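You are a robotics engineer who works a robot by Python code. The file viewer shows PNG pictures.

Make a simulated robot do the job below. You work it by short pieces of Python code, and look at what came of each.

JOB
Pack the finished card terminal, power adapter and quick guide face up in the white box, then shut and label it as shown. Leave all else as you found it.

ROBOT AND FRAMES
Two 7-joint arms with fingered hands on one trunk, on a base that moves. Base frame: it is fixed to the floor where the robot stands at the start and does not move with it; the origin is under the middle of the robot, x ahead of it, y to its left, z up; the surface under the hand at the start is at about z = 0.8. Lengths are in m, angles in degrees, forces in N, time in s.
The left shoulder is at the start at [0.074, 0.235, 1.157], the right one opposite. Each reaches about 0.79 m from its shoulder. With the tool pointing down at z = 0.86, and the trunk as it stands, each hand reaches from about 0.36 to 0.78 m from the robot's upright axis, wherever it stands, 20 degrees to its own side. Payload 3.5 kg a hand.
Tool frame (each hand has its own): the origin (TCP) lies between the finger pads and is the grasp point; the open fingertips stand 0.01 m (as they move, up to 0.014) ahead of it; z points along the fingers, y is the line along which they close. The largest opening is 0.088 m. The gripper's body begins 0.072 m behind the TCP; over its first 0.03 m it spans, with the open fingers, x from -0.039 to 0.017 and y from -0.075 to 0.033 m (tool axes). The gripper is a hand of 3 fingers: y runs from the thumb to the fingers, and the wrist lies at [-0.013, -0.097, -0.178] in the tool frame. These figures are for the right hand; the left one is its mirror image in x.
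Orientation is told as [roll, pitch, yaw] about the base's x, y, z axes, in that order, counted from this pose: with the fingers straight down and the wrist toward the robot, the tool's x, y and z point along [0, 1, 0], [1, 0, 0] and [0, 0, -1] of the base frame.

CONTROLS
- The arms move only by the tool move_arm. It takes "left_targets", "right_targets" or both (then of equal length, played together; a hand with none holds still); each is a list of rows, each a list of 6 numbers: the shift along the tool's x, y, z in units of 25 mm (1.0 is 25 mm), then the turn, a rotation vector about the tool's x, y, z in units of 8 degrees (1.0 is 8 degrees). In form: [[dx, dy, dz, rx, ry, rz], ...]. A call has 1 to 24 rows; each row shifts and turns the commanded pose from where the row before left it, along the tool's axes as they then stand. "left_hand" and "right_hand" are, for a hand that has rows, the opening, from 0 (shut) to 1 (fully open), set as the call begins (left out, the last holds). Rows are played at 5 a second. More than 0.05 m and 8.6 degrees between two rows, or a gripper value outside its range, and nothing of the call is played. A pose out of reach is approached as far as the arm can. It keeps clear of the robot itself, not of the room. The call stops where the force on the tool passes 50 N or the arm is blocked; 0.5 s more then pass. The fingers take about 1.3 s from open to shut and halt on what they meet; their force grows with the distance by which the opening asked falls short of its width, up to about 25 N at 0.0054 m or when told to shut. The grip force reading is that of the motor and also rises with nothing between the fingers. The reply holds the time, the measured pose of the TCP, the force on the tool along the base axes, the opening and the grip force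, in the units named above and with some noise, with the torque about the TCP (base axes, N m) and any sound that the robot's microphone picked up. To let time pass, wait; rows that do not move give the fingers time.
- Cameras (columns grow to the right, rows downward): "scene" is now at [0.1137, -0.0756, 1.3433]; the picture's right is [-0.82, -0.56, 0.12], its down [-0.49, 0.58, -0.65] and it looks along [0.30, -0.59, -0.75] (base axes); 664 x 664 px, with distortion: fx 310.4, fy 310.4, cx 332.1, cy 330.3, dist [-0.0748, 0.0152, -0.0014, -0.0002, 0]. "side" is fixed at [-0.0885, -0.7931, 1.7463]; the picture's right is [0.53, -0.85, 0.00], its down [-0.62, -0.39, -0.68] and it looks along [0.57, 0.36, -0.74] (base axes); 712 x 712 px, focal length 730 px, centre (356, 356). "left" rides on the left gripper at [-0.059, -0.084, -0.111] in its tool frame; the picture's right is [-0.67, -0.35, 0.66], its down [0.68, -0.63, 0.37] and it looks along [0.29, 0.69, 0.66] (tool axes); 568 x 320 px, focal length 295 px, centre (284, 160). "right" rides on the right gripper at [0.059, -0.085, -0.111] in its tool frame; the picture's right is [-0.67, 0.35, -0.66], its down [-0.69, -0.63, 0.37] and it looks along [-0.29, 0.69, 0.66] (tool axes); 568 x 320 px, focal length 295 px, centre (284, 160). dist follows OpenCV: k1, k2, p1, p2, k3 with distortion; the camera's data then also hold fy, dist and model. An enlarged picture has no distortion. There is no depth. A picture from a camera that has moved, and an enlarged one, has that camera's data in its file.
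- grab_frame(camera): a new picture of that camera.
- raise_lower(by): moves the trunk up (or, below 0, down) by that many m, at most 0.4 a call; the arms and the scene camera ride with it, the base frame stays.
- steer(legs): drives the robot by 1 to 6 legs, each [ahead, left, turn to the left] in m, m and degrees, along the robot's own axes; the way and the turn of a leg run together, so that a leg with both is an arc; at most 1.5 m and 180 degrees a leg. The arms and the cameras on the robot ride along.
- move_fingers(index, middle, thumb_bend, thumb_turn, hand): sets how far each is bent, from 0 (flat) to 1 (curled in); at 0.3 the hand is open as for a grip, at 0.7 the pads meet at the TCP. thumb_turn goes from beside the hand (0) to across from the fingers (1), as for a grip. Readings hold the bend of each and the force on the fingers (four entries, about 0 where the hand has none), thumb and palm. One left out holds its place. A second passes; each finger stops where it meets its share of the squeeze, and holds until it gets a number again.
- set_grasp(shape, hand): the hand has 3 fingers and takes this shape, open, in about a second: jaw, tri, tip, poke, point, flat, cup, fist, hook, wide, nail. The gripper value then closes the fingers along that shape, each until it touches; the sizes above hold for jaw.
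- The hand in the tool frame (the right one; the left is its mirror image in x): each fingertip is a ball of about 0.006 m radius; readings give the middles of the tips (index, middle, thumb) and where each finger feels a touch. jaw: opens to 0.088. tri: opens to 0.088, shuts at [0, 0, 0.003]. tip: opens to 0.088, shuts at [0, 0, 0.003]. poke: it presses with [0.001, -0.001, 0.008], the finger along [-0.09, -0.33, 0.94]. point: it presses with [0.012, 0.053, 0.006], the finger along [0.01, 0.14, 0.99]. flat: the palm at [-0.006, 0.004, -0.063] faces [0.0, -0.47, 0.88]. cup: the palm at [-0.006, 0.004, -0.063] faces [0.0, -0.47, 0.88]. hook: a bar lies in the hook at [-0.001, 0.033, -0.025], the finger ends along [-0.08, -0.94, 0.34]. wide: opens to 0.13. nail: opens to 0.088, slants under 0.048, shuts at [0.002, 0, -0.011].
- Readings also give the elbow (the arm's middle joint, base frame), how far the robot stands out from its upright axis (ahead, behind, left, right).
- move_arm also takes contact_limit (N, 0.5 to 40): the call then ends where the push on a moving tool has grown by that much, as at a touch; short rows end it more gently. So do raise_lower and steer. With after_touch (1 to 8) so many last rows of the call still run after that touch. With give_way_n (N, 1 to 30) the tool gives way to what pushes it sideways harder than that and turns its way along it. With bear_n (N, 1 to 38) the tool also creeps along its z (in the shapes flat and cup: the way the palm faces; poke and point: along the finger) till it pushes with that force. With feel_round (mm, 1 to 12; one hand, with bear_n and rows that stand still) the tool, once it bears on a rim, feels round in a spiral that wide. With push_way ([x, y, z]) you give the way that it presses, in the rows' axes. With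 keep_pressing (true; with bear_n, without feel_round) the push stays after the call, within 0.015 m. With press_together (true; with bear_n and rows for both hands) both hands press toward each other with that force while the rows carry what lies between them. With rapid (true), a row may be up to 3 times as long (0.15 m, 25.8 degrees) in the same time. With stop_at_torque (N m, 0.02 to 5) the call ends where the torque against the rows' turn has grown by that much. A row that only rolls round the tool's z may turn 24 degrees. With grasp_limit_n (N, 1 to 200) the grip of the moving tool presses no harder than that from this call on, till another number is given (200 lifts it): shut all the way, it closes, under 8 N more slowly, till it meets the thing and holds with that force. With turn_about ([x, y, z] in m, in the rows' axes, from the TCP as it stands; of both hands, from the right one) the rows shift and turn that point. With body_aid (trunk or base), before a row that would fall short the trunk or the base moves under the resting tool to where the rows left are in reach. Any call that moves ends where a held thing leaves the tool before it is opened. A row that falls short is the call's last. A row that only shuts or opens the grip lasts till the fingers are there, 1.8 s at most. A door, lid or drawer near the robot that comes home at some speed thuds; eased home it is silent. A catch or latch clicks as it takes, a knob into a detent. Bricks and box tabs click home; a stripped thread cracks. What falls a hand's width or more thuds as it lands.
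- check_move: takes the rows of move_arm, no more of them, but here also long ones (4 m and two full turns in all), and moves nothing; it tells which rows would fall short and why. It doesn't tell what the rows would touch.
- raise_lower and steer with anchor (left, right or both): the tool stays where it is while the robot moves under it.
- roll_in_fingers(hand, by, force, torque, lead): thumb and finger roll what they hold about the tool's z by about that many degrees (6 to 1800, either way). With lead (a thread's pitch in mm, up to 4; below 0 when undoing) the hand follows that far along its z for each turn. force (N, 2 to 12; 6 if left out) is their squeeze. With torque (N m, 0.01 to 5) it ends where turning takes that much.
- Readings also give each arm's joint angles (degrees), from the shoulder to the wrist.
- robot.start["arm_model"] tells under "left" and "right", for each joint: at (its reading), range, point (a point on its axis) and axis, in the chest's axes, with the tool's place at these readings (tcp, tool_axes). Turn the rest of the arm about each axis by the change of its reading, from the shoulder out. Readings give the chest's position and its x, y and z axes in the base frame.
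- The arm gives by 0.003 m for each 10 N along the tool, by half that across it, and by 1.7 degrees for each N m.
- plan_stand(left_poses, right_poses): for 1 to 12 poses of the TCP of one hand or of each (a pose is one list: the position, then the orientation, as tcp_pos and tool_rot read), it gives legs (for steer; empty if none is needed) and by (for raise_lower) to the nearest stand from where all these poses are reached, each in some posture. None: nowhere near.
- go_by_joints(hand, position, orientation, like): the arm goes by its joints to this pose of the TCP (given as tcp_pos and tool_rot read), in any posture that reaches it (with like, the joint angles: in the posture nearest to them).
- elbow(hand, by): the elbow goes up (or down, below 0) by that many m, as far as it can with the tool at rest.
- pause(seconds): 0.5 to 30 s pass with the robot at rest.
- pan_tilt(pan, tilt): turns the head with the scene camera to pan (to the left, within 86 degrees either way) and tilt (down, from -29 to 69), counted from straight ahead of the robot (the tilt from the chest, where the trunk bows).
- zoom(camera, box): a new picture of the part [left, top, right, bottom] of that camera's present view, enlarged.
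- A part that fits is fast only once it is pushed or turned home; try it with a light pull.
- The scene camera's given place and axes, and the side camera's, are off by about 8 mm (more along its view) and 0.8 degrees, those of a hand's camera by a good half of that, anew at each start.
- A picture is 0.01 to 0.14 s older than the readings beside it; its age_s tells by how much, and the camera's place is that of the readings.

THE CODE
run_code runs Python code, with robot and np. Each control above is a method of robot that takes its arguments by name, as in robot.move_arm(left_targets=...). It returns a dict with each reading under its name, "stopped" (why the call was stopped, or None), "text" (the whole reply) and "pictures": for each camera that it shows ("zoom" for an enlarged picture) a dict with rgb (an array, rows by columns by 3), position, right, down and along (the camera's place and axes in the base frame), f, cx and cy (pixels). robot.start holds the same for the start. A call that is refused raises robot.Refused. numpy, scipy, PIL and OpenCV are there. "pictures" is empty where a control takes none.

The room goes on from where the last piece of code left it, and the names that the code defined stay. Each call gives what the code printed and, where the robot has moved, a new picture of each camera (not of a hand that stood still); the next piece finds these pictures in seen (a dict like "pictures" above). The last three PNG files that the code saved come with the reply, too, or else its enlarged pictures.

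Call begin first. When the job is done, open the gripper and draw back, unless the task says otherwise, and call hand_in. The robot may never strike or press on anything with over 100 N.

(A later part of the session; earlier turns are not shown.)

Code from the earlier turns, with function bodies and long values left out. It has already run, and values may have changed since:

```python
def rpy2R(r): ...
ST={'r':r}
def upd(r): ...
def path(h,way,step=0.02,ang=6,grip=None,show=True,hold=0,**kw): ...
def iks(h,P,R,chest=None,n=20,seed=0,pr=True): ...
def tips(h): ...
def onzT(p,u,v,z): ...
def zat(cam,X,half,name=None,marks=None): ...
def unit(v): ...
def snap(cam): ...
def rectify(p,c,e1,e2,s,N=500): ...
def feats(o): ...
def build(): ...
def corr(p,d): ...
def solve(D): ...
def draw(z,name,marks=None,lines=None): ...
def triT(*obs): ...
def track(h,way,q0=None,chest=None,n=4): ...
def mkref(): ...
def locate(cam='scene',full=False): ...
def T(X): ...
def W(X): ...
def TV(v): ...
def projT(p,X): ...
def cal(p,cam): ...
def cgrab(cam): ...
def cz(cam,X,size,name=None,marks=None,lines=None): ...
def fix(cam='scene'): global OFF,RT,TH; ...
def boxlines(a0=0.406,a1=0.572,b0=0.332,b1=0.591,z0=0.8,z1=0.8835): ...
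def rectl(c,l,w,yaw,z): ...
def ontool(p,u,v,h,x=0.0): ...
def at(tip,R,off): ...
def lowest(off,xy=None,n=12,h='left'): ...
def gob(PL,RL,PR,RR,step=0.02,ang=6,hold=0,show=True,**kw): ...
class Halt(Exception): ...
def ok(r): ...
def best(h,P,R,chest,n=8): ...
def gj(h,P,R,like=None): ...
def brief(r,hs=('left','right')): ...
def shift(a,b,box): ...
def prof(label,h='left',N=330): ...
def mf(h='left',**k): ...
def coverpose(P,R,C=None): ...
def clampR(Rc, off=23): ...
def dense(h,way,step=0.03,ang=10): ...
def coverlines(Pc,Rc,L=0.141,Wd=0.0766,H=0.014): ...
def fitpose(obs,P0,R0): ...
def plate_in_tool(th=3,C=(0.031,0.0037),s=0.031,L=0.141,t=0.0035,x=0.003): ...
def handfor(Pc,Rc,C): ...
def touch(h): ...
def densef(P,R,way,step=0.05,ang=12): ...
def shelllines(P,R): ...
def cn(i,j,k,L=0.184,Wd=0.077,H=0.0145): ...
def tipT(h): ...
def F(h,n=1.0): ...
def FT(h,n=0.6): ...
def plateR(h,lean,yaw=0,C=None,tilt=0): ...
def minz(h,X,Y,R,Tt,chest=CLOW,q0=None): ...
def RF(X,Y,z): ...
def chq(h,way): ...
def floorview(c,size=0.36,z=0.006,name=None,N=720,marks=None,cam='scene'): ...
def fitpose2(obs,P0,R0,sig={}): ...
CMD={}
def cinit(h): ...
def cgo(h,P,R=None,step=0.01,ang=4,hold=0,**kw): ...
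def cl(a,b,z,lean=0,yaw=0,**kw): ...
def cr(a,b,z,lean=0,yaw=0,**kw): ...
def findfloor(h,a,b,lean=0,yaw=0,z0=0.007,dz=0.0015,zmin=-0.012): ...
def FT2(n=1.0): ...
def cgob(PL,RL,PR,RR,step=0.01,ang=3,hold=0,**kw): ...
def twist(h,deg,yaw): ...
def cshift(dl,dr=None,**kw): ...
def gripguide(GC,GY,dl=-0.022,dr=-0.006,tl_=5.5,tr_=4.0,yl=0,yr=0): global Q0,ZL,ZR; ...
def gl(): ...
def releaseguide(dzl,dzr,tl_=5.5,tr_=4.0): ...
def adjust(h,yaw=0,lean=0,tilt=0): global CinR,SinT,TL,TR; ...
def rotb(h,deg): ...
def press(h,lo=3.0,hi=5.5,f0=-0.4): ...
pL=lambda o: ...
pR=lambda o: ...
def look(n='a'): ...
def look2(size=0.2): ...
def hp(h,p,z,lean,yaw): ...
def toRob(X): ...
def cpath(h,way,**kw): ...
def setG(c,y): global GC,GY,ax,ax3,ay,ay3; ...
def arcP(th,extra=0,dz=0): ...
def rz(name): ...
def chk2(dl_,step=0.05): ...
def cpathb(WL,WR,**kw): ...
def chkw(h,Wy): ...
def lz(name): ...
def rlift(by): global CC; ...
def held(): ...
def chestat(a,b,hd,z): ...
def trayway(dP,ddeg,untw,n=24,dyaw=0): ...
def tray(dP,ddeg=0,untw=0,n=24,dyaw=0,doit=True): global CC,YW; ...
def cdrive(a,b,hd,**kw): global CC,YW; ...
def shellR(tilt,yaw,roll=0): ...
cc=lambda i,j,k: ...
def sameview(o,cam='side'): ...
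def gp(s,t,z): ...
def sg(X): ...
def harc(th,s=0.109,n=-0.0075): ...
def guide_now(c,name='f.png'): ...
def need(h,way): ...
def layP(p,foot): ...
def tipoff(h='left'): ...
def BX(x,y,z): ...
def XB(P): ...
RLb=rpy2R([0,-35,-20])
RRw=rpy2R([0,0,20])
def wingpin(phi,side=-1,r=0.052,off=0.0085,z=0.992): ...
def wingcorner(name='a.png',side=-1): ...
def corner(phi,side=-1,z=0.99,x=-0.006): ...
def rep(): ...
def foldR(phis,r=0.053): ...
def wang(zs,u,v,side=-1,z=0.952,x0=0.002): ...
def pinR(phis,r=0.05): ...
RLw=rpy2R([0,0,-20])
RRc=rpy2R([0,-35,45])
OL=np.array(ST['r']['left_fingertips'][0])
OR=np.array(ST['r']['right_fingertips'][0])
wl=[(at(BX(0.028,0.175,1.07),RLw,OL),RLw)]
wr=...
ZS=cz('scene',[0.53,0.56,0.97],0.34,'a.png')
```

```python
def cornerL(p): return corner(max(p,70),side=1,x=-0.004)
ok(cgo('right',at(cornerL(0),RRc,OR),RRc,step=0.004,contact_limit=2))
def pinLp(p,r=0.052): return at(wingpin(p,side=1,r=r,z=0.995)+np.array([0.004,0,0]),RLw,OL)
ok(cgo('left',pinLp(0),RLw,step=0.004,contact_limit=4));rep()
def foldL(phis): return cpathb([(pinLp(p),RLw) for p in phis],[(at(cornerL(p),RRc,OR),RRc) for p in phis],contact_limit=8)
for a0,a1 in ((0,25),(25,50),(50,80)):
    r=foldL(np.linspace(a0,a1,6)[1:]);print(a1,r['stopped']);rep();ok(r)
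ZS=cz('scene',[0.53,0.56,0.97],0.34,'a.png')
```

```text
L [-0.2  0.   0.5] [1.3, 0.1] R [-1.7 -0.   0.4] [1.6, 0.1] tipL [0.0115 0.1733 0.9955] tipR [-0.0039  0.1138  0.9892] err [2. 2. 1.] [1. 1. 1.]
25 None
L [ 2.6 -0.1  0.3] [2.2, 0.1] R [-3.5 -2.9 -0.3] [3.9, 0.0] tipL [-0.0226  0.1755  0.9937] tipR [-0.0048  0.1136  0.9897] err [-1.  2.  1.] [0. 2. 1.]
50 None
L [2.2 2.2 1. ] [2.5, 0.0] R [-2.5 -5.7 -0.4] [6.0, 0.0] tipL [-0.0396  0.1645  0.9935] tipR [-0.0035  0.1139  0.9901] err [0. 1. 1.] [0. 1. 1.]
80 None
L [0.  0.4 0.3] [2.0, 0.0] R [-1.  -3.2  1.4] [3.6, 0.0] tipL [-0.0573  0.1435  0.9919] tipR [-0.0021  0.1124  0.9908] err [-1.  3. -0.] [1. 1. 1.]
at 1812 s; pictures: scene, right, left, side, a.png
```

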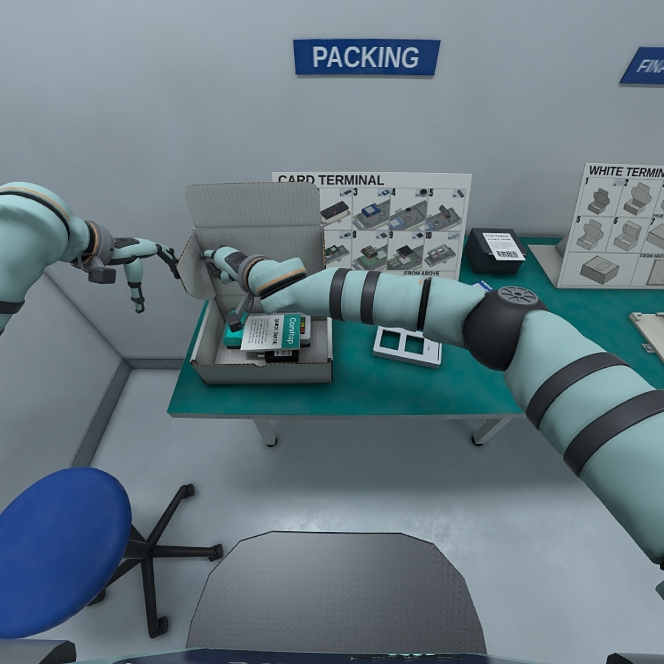

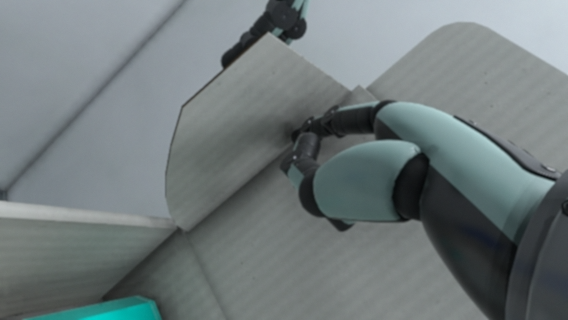

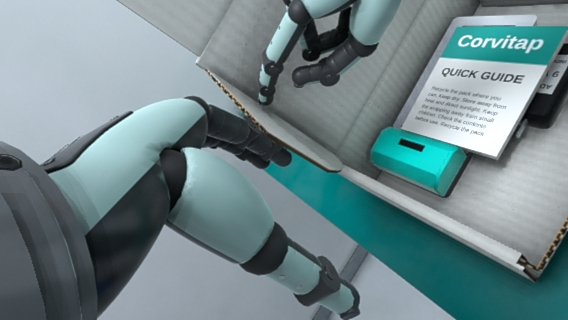

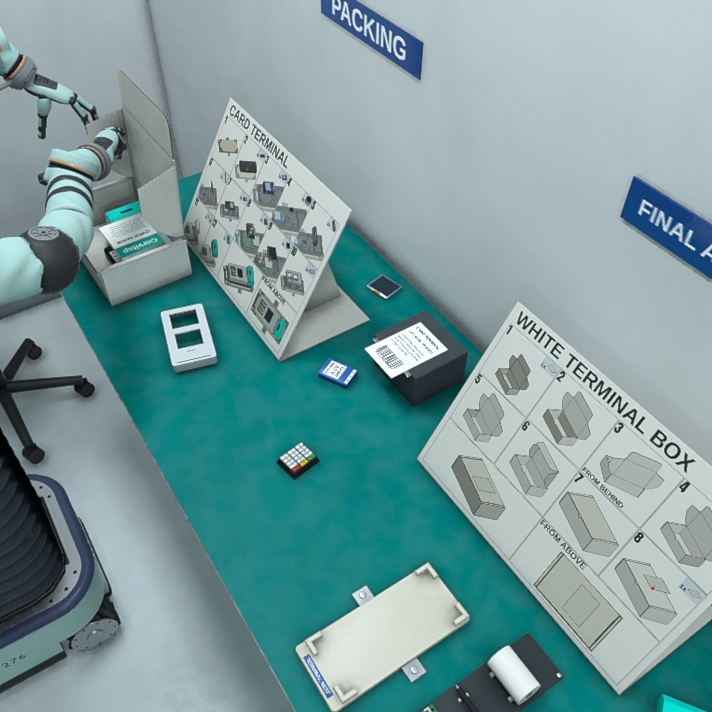

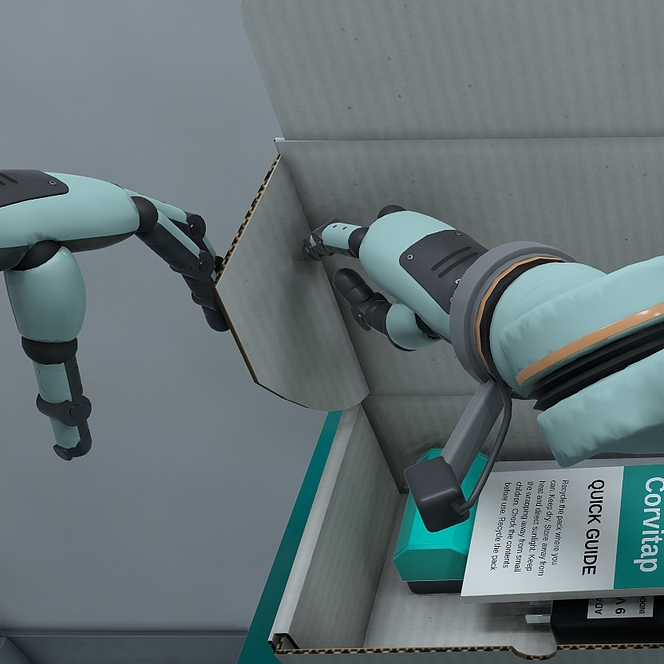

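```python
ok(cgo('right',at(BX(-0.02,0.095,0.995),RRc,OR),RRc,step=0.005))
wr=[(at(BX(-0.08,0.03,1.01),RRc,OR),RRc),(at(BX(-0.14,-0.06,1.03),RRc,OR),RRc),(at(BX(-0.14,-0.25,1.05),RRw,OR),RRw)]
ok(path('right',wr,step=0.02));cinit('right')
rep()
ZS=cz('scene',[0.52,0.46,0.95],0.45,'a.png');ZD=cz('side',[0.52,0.46,0.95],0.45,'b.png')
floorview([0.49,0.46],0.32,0.8835,'c.png',800)
```

```text
t=1818.8 stopped=None
 r T[0.3856 0.1835 1.0509] rpyT[ 0.1  0.1 20.2] F_T[0.1 0.3 0.4] gap 0.0804 gf 0.1 ff [0.1, 0.0, 0.0, 0.0, 0.0, 0.0] J[ 91  75 -68 135  93 -83  91]
L [-1.1  1.4 -0.1] [1.0, 0.0] R [-0.4 -0.4  0.2] [0.1, 0.0] tipL [-0.0526  0.1413  0.9938] tipR [-0.1419 -0.2502  1.0504] err [-0.  1.  2.] [ 0. -0.  0.]
at 1820 s; pictures: scene, right, side, a.png, b.png, c.png
```

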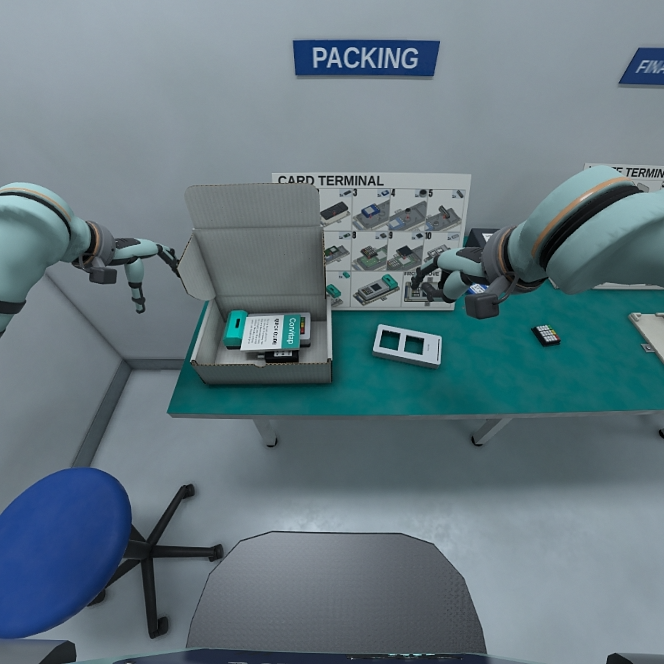

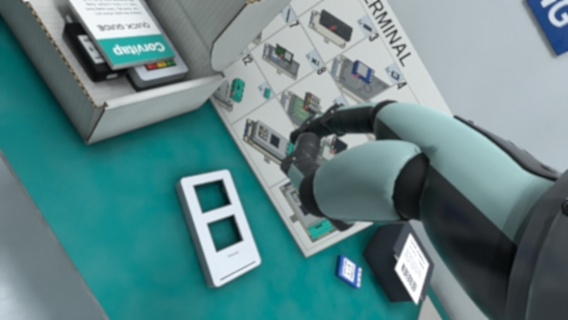

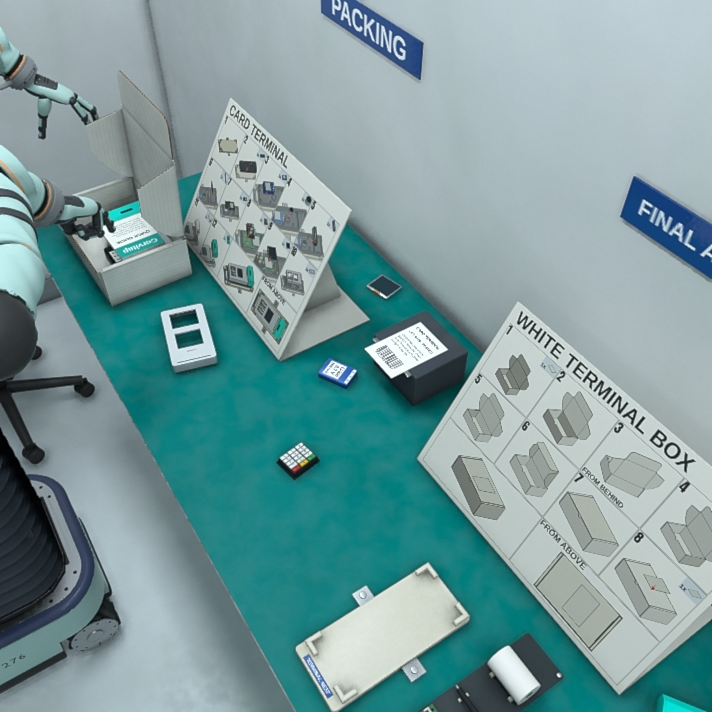

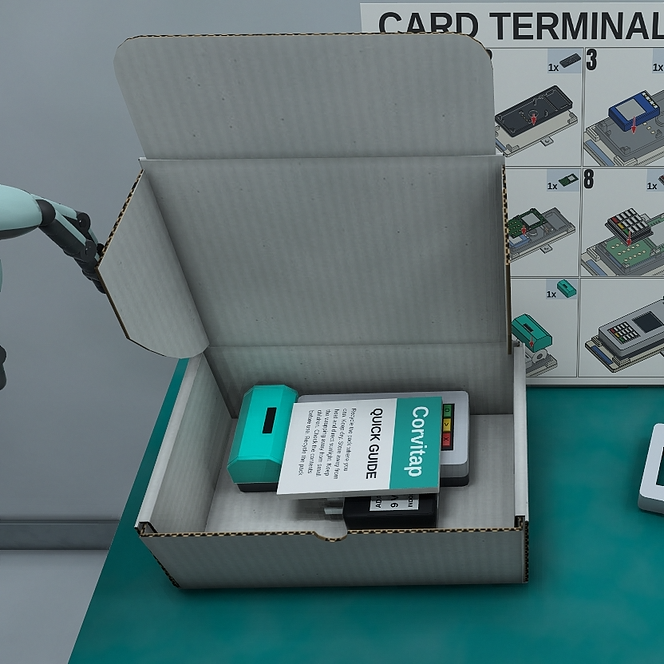

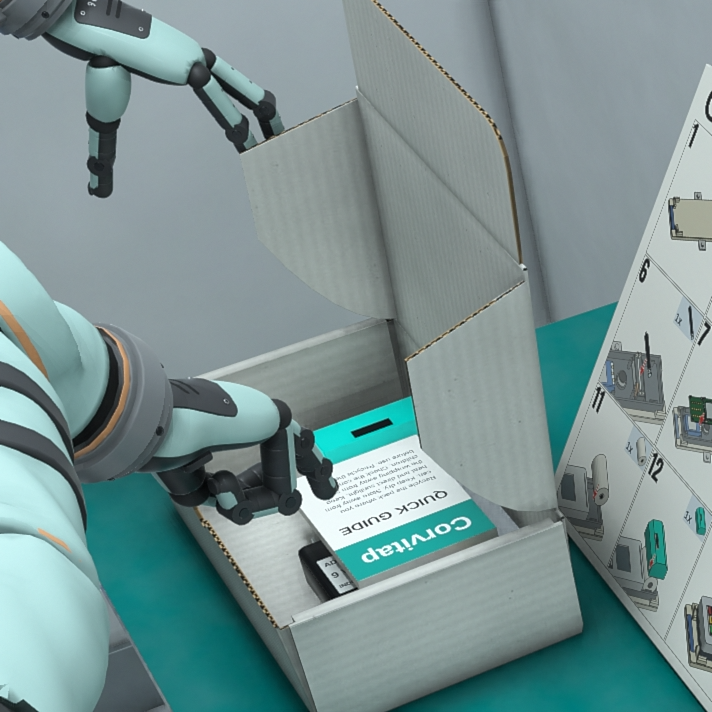

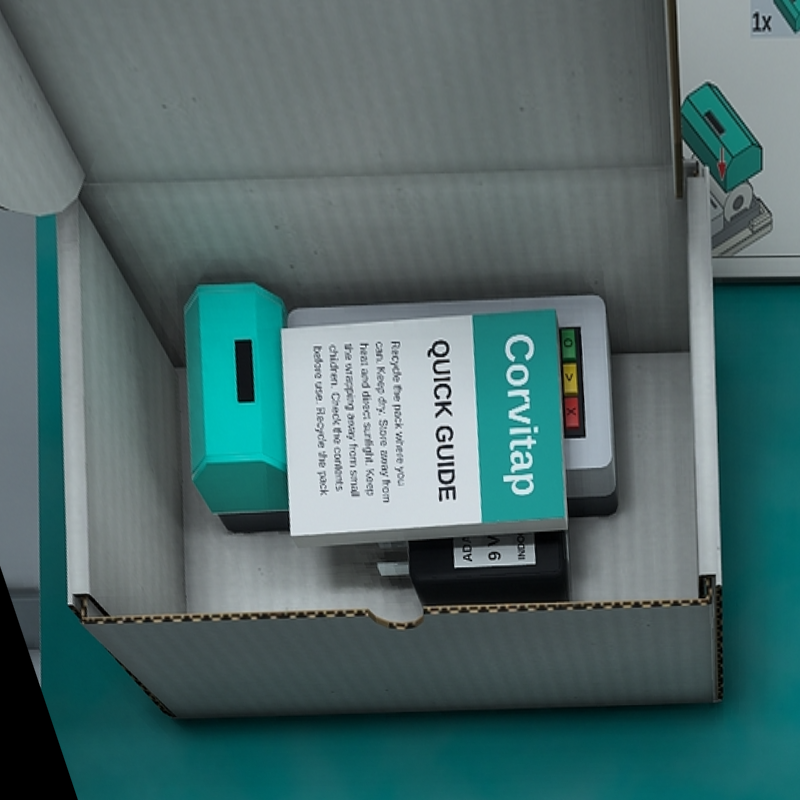

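```python
BO=np.array([0.579,0.4655,0.0]);BA=1.8
pts={'lidTR':((502,155),(524,266)),'lidTL':((139,157),(358,88)),'hingeR':((513,342),(558,511)),'hingeL':((208,347),(394,319)),'wingL':((98,268),(240,154)),'wingR':((508,264),(406,361))}
for k,(s,d) in pts.items(): print(k,XB(triT((ZS,)+s,(ZD,)+d)[0]))
def pinLp(p,r=0.05): return at(wingpin(p,side=1,r=r,z=0.992)+np.array([0.004,0,0]),RLw,OL)
def pinL(phis): return cpath('left',[(pinLp(p),RLw) for p in phis],contact_limit=5)
ok(pinL(np.linspace(80,105,6)[1:]));rep()
ok(pinL(np.linspace(105,120,4)[1:]));rep()
ZS=cz('scene',[0.53,0.54,0.97],0.26,'a.png');ZD=cz('side',[0.53,0.54,0.97],0.26,'b.png')
```

```text
lidTR [ 0.0138 -0.1153  1.0431]
lidTL [0.0152 0.1208 1.0423]
hingeR [ 0.0028 -0.1197  0.8834]
hingeL [0.0015 0.1208 0.8837]
wingL [-0.0599  0.1368  1.0138]
wingR [-0.0624 -0.1187  1.0142]
L [ 0.   1.3 -0.1] [1.5, 0.0] R [-0.2  0.5 -0.7] [0.1, 0.0] tipL [-0.052   0.117   0.9904] tipR [-0.1552 -0.2474  1.0503] err [2. 0. 1.] [ 0. -0.  0.]
L [-0.8  1.   0.5] [1.2, 0.1] R [-0.5  0.6  0.5] [0.0, 0.0] tipL [-0.0521  0.1054  0.9918] tipR [-0.1552 -0.2474  1.0503] err [1. 1. 3.] [ 0. -0.  0.]
at 1823 s; pictures: scene, left, side, a.png, b.png
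```

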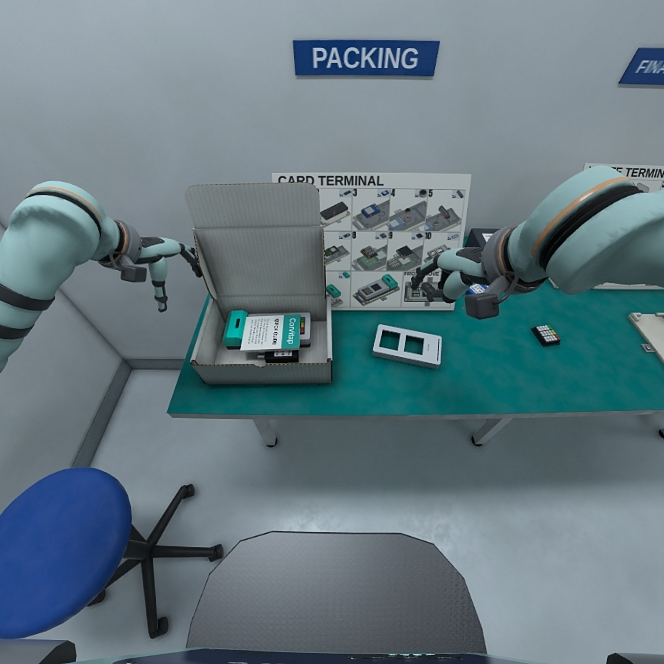

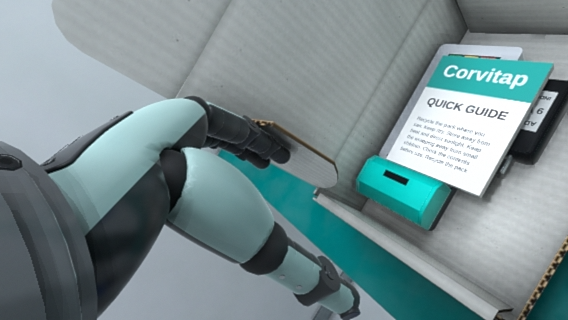

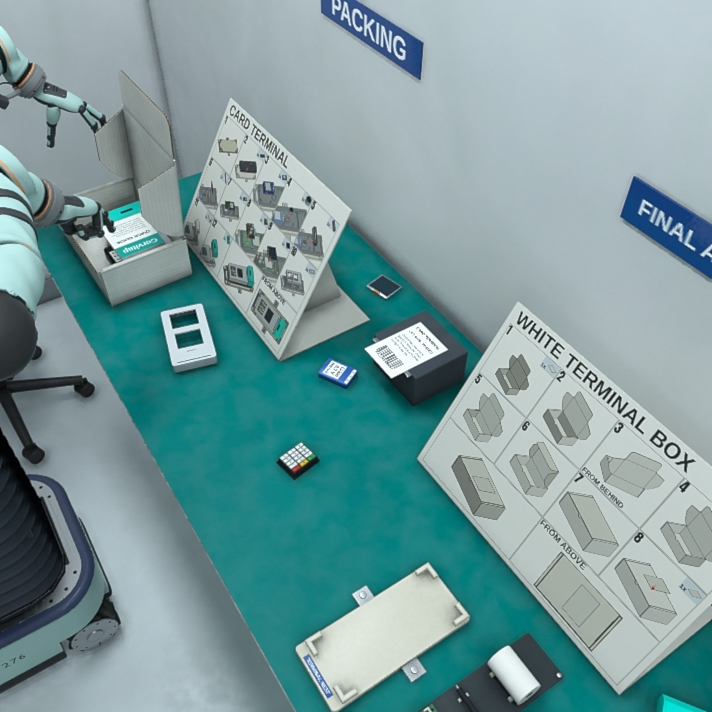

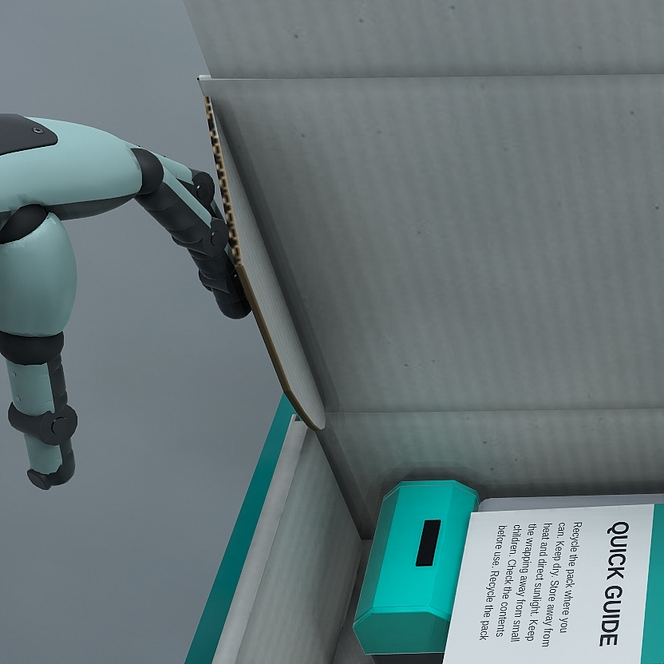

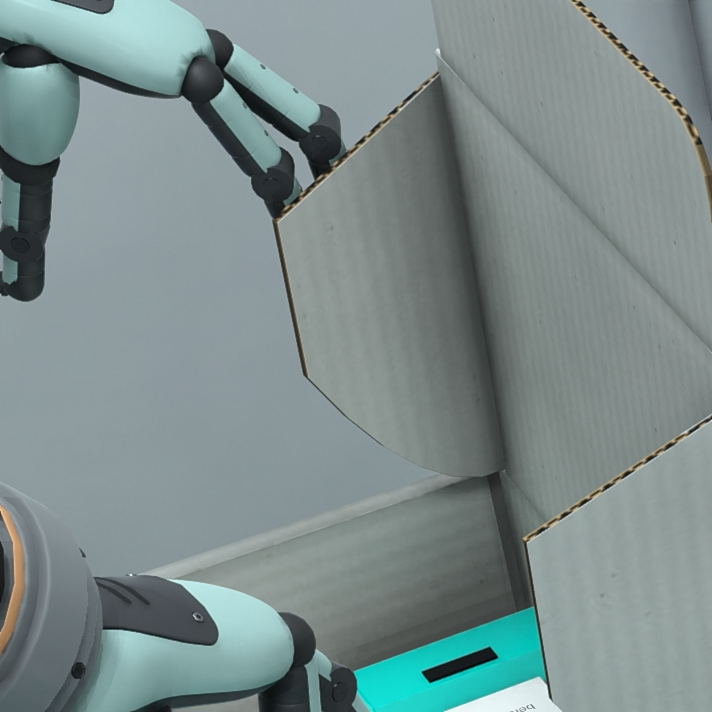

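```python
p=XB(triT((ZS,240,266),(ZD,276,220))[0]);print(p,np.degrees(np.arctan2(0.012-p[0],p[1]-0.1195)))
def pinLp(p,r=0.05): return at(wingpin(p,side=1,r=r,z=0.992)+np.array([0.010,0.001,0]),RLw,OL)
ok(pinL(np.linspace(118,130,4)));rep()
ZS=cz('scene',[0.53,0.54,0.97],0.26,'a.png');ZD=cz('side',[0.53,0.54,0.97],0.26,'b.png')
```

```text
[-0.0566  0.0972  1.014 ] 107.98724649354952
L [-1.   1.9  0.4] [1.8, 0.0] R [ 0.2  1.1 -0.4] [0.0, 0.0] tipL [-0.0415  0.099   0.9901] tipR [-0.1552 -0.2474  1.0504] err [-0.  2.  1.] [ 0. -0.  0.]
at 1825 s; pictures: scene, left, side, a.png, b.png
```

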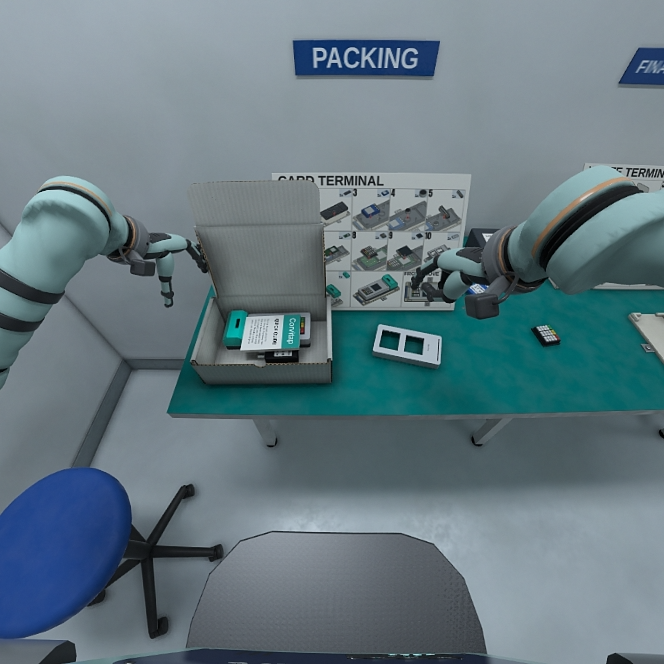

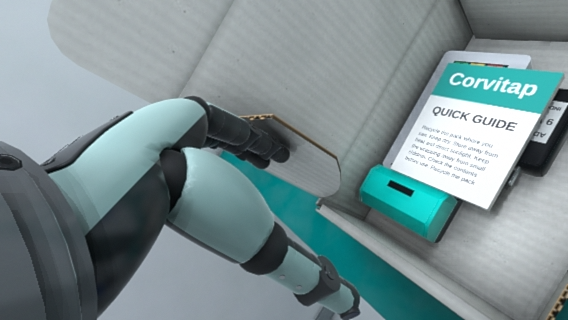

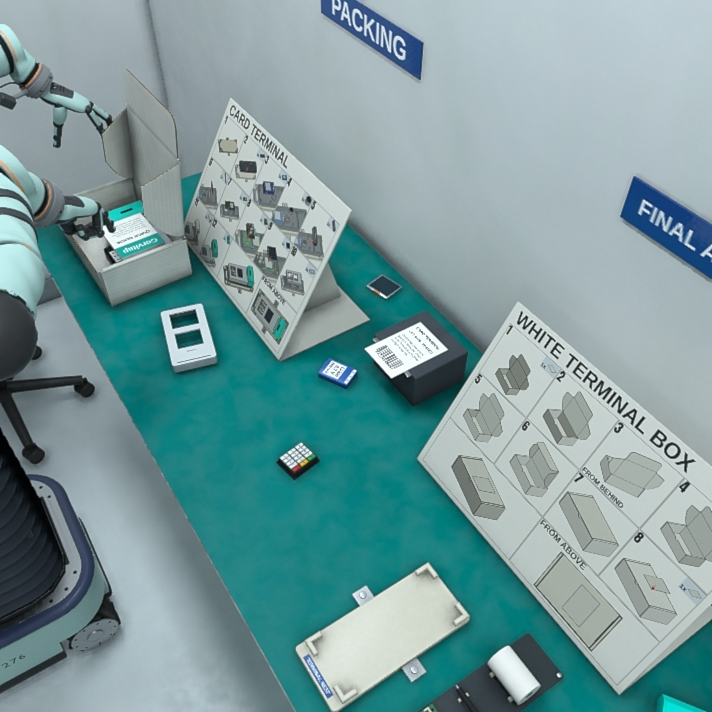

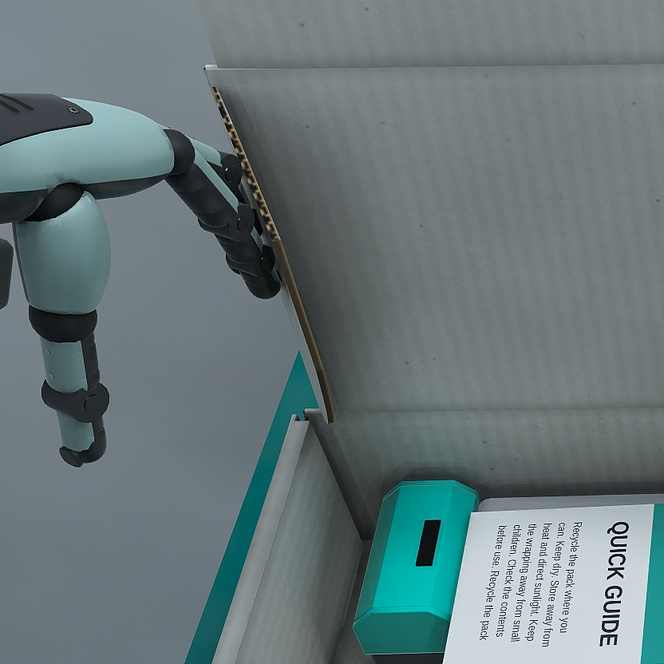

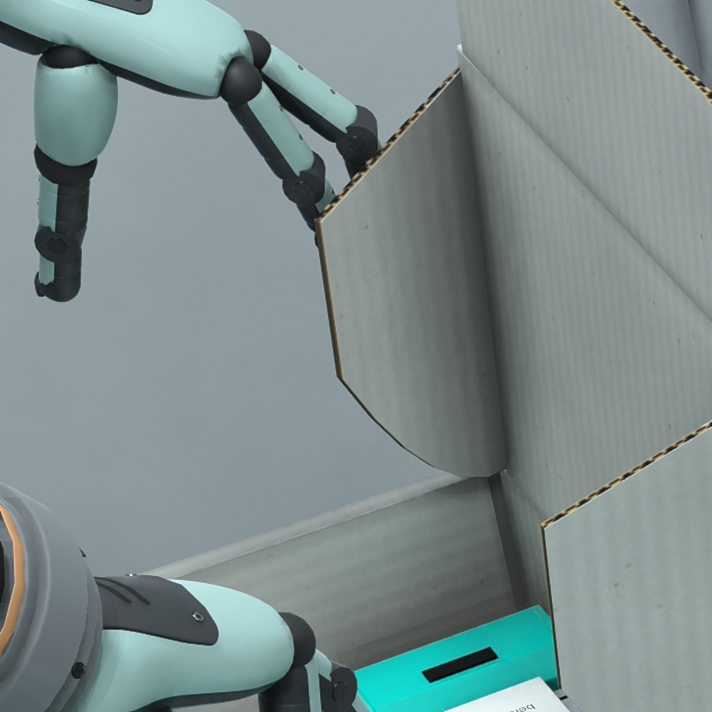

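```python
p=XB(triT((ZS,278,243),(ZD,318,219))[0]);ang=90+np.degrees(np.arcsin((0.119-p[1])/0.072));print(p,ang)
dy=0.06*(np.sin(np.radians(126-90))-np.sin(np.radians(ang-90)));print(dy)
ok(cgo('left',CMD['left'][0]+np.array([0.003,-dy,0]),RLw,step=0.003,contact_limit=4));rep()
ZS=cz('scene',[0.53,0.54,0.97],0.26,'a.png');ZD=cz('side',[0.53,0.54,0.97],0.26,'b.png')
```

```text
[-0.0461  0.0859  1.0161] 117.37504595514491
0.007678330895696526
L [-0.3  2.4  0.1] [0.4, 1.8] R [0.  0.2 0.7] [0.0, 0.0] tipL [-0.0383  0.0915  0.9913] tipR [-0.1553 -0.2473  1.0504] err [0. 2. 2.] [0. 0. 0.]
at 1827 s; pictures: scene, left, side, a.png, b.png
```

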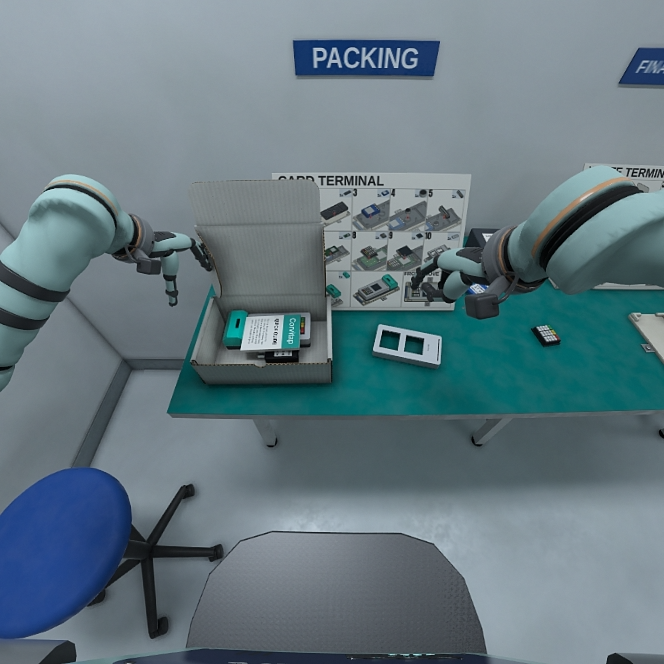

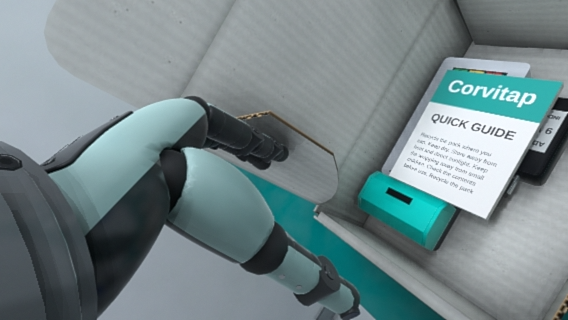

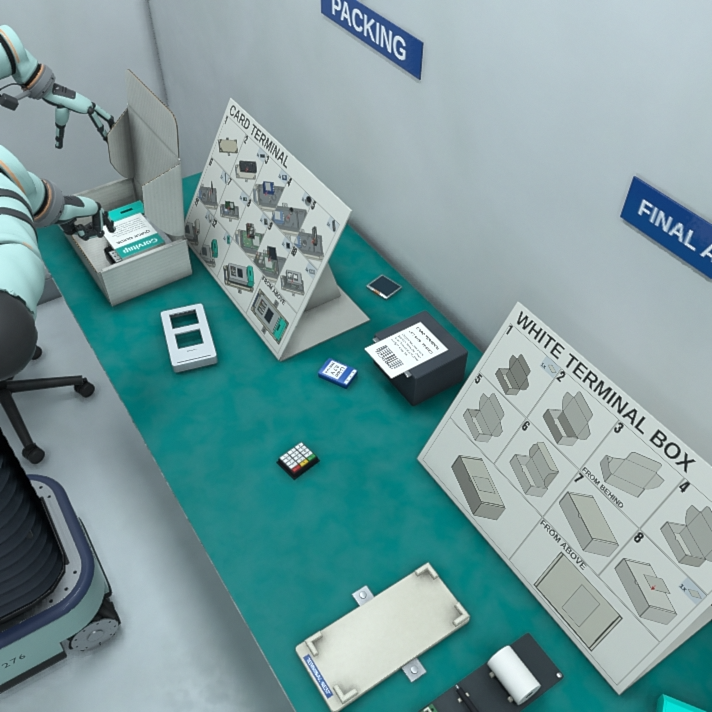

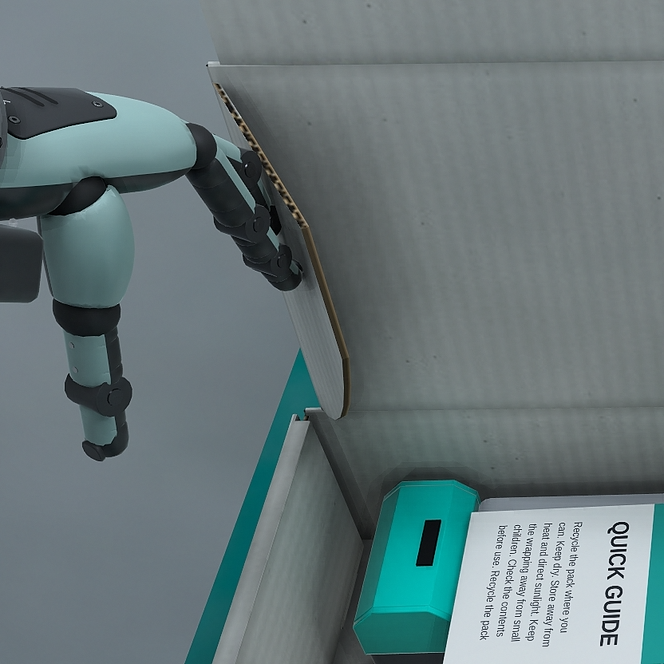

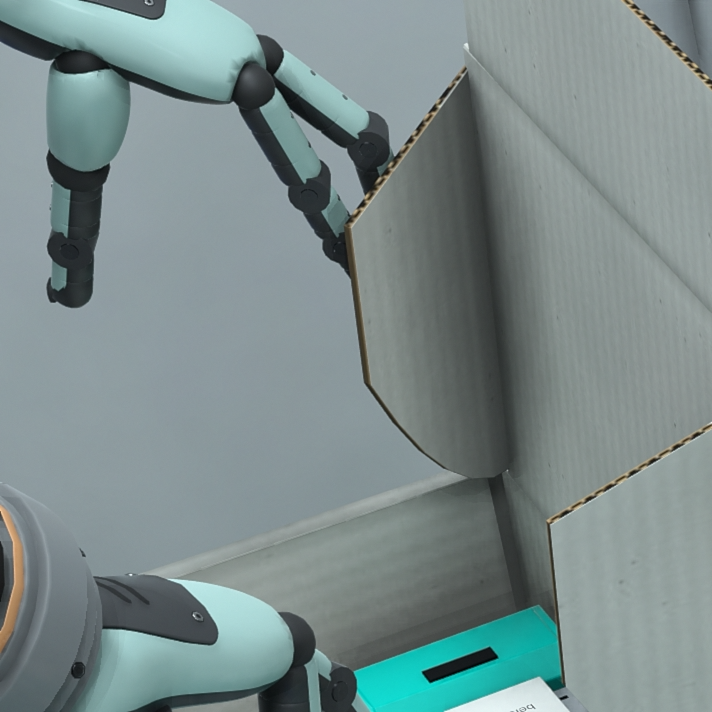

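```python
p=XB(triT((ZS,305,228),(ZD,348,225))[0]);print(p,90+np.degrees(np.arcsin((0.119-p[1])/0.072)))
ok(pinL(np.linspace(125,50,12)));rep()
ok(cgo('left',CMD['left'][0]+np.array([0,0.04,0.04]),RLw,step=0.012))
ZS=cz('scene',[0.53,0.46,0.98],0.4,'a.png');ZD=cz('side',[0.53,0.46,0.98],0.4,'b.png')
```

```text
[-0.0389  0.0778  1.0161] 124.93089807892638
L [ 0.2 -0.6  0.2] [0.1, 0.1] R [ 0.6  0.2 -0.2] [0.1, 0.0] tipL [-0.0269  0.1607  0.9906] tipR [-0.155  -0.2467  1.0516] err [-0.  1.  1.] [0. 1. 1.]
at 1833 s; pictures: scene, left, side, a.png, b.png
```

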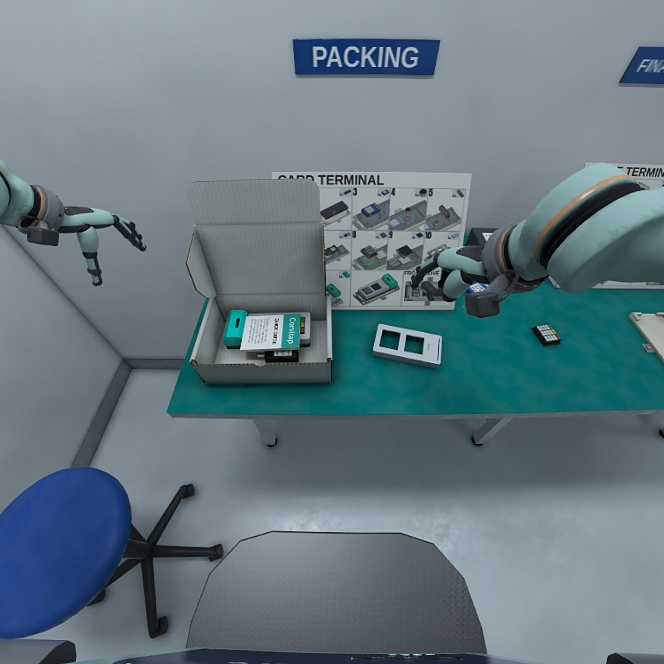

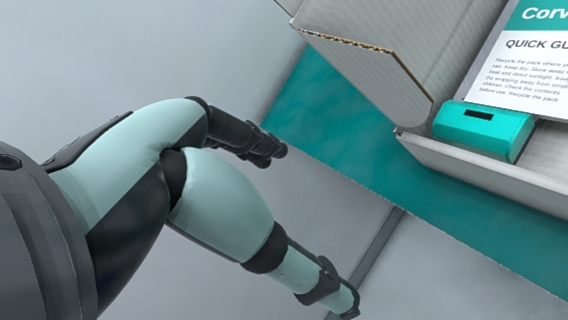

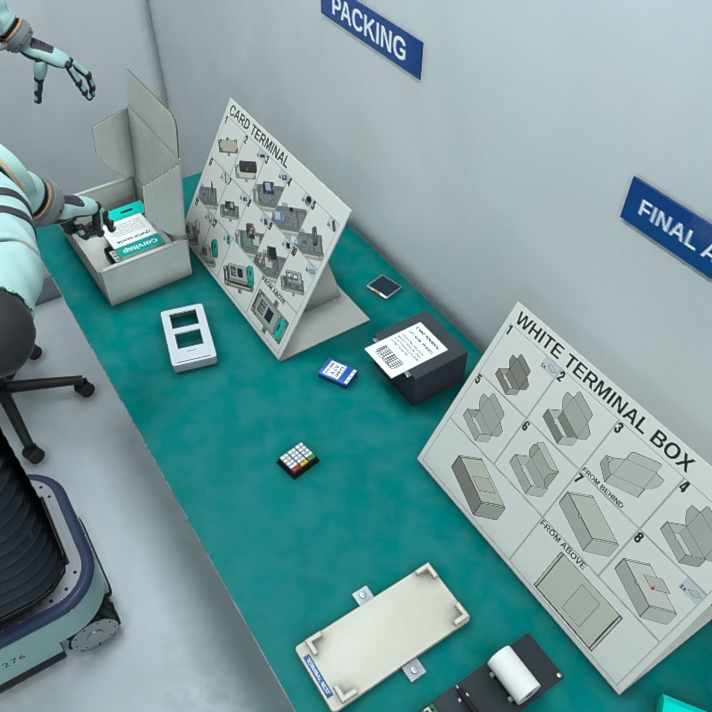

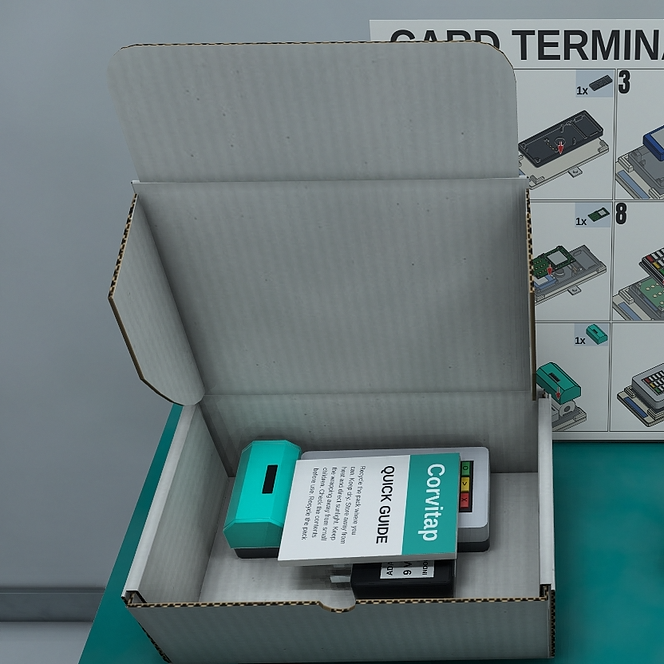

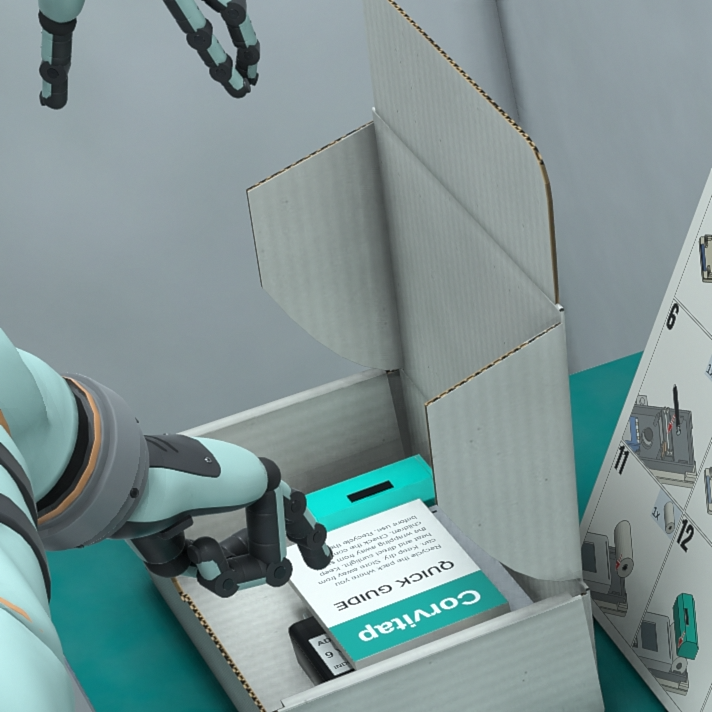

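```python
for k,(s,d) in {'wingL':((109,297),(247,191)),'wingR':((533,292),(426,404)),'lidTR':((527,178),(561,309)),'lidTL':((132,180),(375,109))}.items(): print(k,XB(triT((ZS,)+s,(ZD,)+d)[0]))
HZ=0.8825;LL=0.160
def lidpt(th,s,off,y):
    c,s_=np.cos(np.radians(th)),np.sin(np.radians(th));return BX(0.001-s*s_+off*c,y,HZ+s*c+off*s_)
def tuckpt(th,psi,r,off,y):
    f=XB(lidpt(th,LL,0,y));c,s_=np.cos(np.radians(th+psi)),np.sin(np.radians(th+psi));return BX(f[0]-r*s_+off*c,y,f[2]+r*c+off*s_)
RRb=rpy2R([0,-55,25]);RLt=rpy2R([0,0,-8])
OLm=(np.array(ST['r']['left_fingertips'][0])+np.array(ST['r']['left_fingertips'][1]))/2;print(OLm)
wr=[(at(BX(-0.12,-0.08,1.02),RRb,OR),RRb),(at(BX(-0.06,-0.03,1.0),RRb,OR),RRb),(at(lidpt(3,0.118,-0.0075,-0.02),RRb,OR),RRb)]
wl=[(at(BX(0.0,0.19,1.14),RLt,OLm),RLt),(at(BX(0.06,0.06,1.145),RLt,OLm),RLt),(at(tuckpt(-8,0,0.055,0.022,0.05),RLt,OLm),RLt)]
print(chq('right',wr),chq('left',wl))
track('right',dense('right',wr,0.08,20))
q=track('left',dense('left',wl,0.08,20))
track('left',[(at(tuckpt(3,p,0.058,0.008,0.05),RLt,OLm),RLt) for p in (0,30,60,95)],q)
```

```text
wingL [-0.0516  0.1219  1.0166]
wingR [-0.0526 -0.1191  1.0176]
lidTR [ 0.0249 -0.1163  1.0416]
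lidTL [0.0266 0.1206 1.0414]
[0.0024 0.0483 0.003 ]
every row is in reach every row is in reach
[0.404 0.243 1.027] [ 83  64 -71 139  59 -85 108] err 0.000 margin 5 elbow [ 0.2556 -0.1113  1.1881]
[0.421 0.301 1.001] [ 74  50 -78 135  25 -90 118] err 0.000 margin 9 elbow [ 0.2803 -0.0694  1.117 ]
[0.439 0.359 0.976] [ 70  37 -88 121  -6 -91 128] err 0.000 margin 23 elbow [ 0.2901 -0.0159  1.0632]
[0.468 0.385 0.966] [ 72  32 -88 111  -7 -87 129] err 0.000 margin 33 elbow [0.2995 0.0115 1.064 ]
[0.498 0.411 0.956] [ 74  27 -89 101  -8 -82 131] err 0.000 margin 41 elbow [0.3064 0.0409 1.0652]
[0.545 0.423 0.956] [ 78  24 -89  89 -10 -73 133] err 0.000 margin 39 elbow [0.3136 0.0619 1.078 ]
[0.515 0.673 1.089] [  53   65  -11   95  103 -107   47] err 0.000 margin 49 elbow [0.2009 0.801  1.1122]
[0.525 0.66  1.143] [  65   65  -16   92  105 -115   58] err 0.000 margin 49 elbow [0.2253 0.7876 1.1476]
[0.557 0.596 1.145] [  75   59  -28   88  101 -112   62] err 0.000 margin 52 elbow [0.2612 0.7525 1.1656]
[0.589 0.532 1.148] [  86   53  -41   79   98 -105   64] err 0.000 margin 59 elbow [0.2906 0.7102 1.193 ]
[0.582 0.521 1.095] [  79   53  -42   86   92 -100   66] err 0.000 margin 58 elbow [0.2854 0.7192 1.1629]
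[0.527 0.52  1.104] [  75   58  -37  101   98 -108   77] err 0.000 margin 43 elbow [0.2668 0.7451 1.1577]
[0.497 0.519 1.098] [  73   61  -37  109  100 -109   83] err 0.000 margin 35 elbow [0.2539 0.7606 1.1586]
[0.474 0.518 1.079] [  69   64  -37  115   98 -108   86] err 0.000 margin 29 elbow [0.2416 0.7729 1.1509]
[0.463 0.518 1.045] [  64   64  -37  119   93 -106   87] err 0.000 margin 25 elbow [0.2322 0.7792 1.1316]
at 1833 s; pictures: scene, side
```

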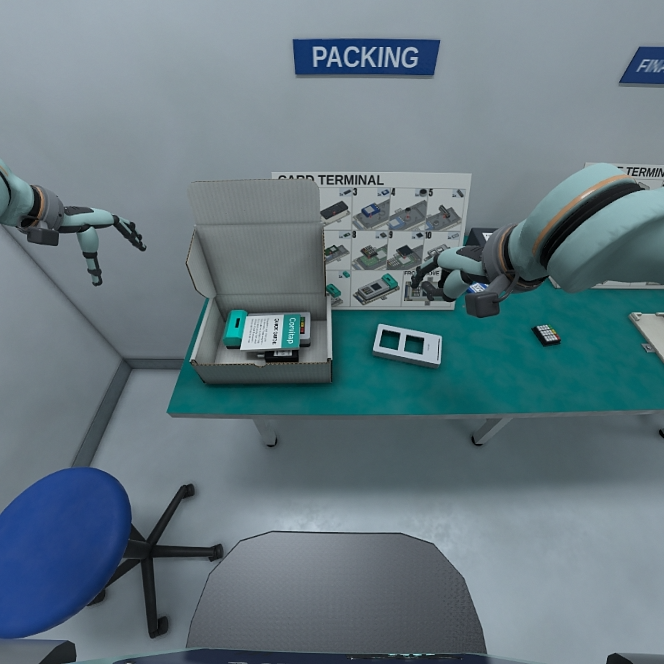

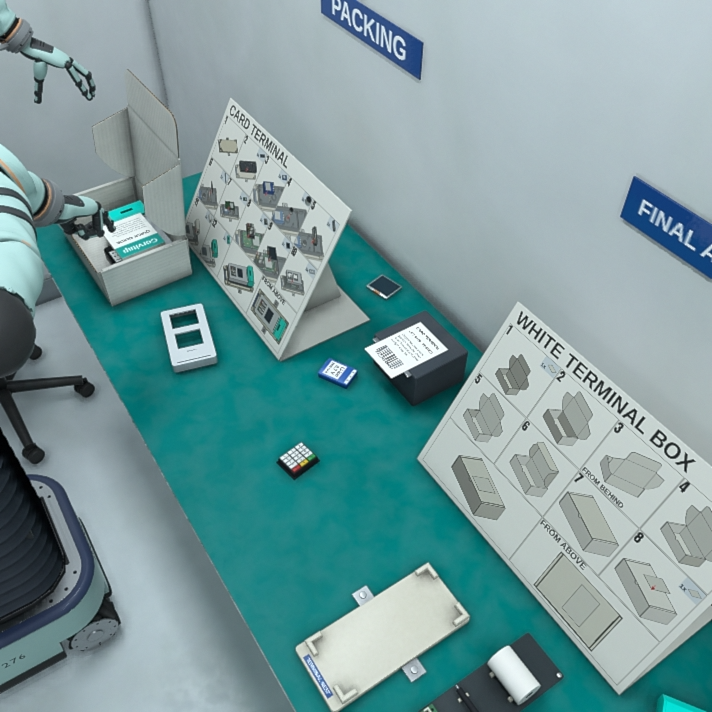

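```python
BO=BO+np.array([0,0.0012,0])
wr=[(at(BX(-0.12,-0.08,1.02),RRb,OR),RRb),(at(BX(-0.06,-0.03,1.0),RRb,OR),RRb),(at(lidpt(3,0.118,-0.0075,-0.02),RRb,OR),RRb)]
wl=[(at(BX(0.0,0.19,1.14),RLt,OLm),RLt),(at(BX(0.063,0.055,1.15),RLt,OLm),RLt)]
ok(path('right',wr,step=0.015));ok(path('left',wl,step=0.015));cinit('left');cinit('right')
ok(cgo('left',at(tuckpt(-9,0,0.055,0.022,0.05),RLt,OLm),RLt,step=0.008,contact_limit=3));rep()
ZS=cz('scene',[0.53,0.46,1.02],0.4,'a.png');ZD=cz('side',[0.53,0.46,1.02],0.4,'b.png')
```

```text
t=1838.4 stopped=None
 r T[0.5453 0.4232 0.9548] rpyT[  0.1 -54.9  24.9] F_T[ 0.2 -0.1  0. ] gap 0.0804 gf 0.1 ff [0.0, 0.0, 0.0, 0.1, 0.1, 0.0] J[ 75  24 -86  90 -12 -72 129]
t=1842.5 stopped=None
 l T[0.5928 0.5295 1.1522] rpyT[-0.1  0.2 -8.1] F_T[ 0.   0.1 -0.2] gap 0.0870 gf 0.1 ff [0.0, 0.0, 0.0, 0.1, 0.1, 0.1] J[  82   47  -30   78   95 -114   64]
L [0.5 0.  0.2] [0.0, 0.0] R [0.5 0.7 0.2] [0.0, 0.0] tipL [0.0529 0.0432 1.0911] tipR [-0.0113 -0.0191  0.9986] err [-0. -0. -0.] [-0.  0.  0.]
at 1846 s; pictures: scene, right, left, side, a.png, b.png
```

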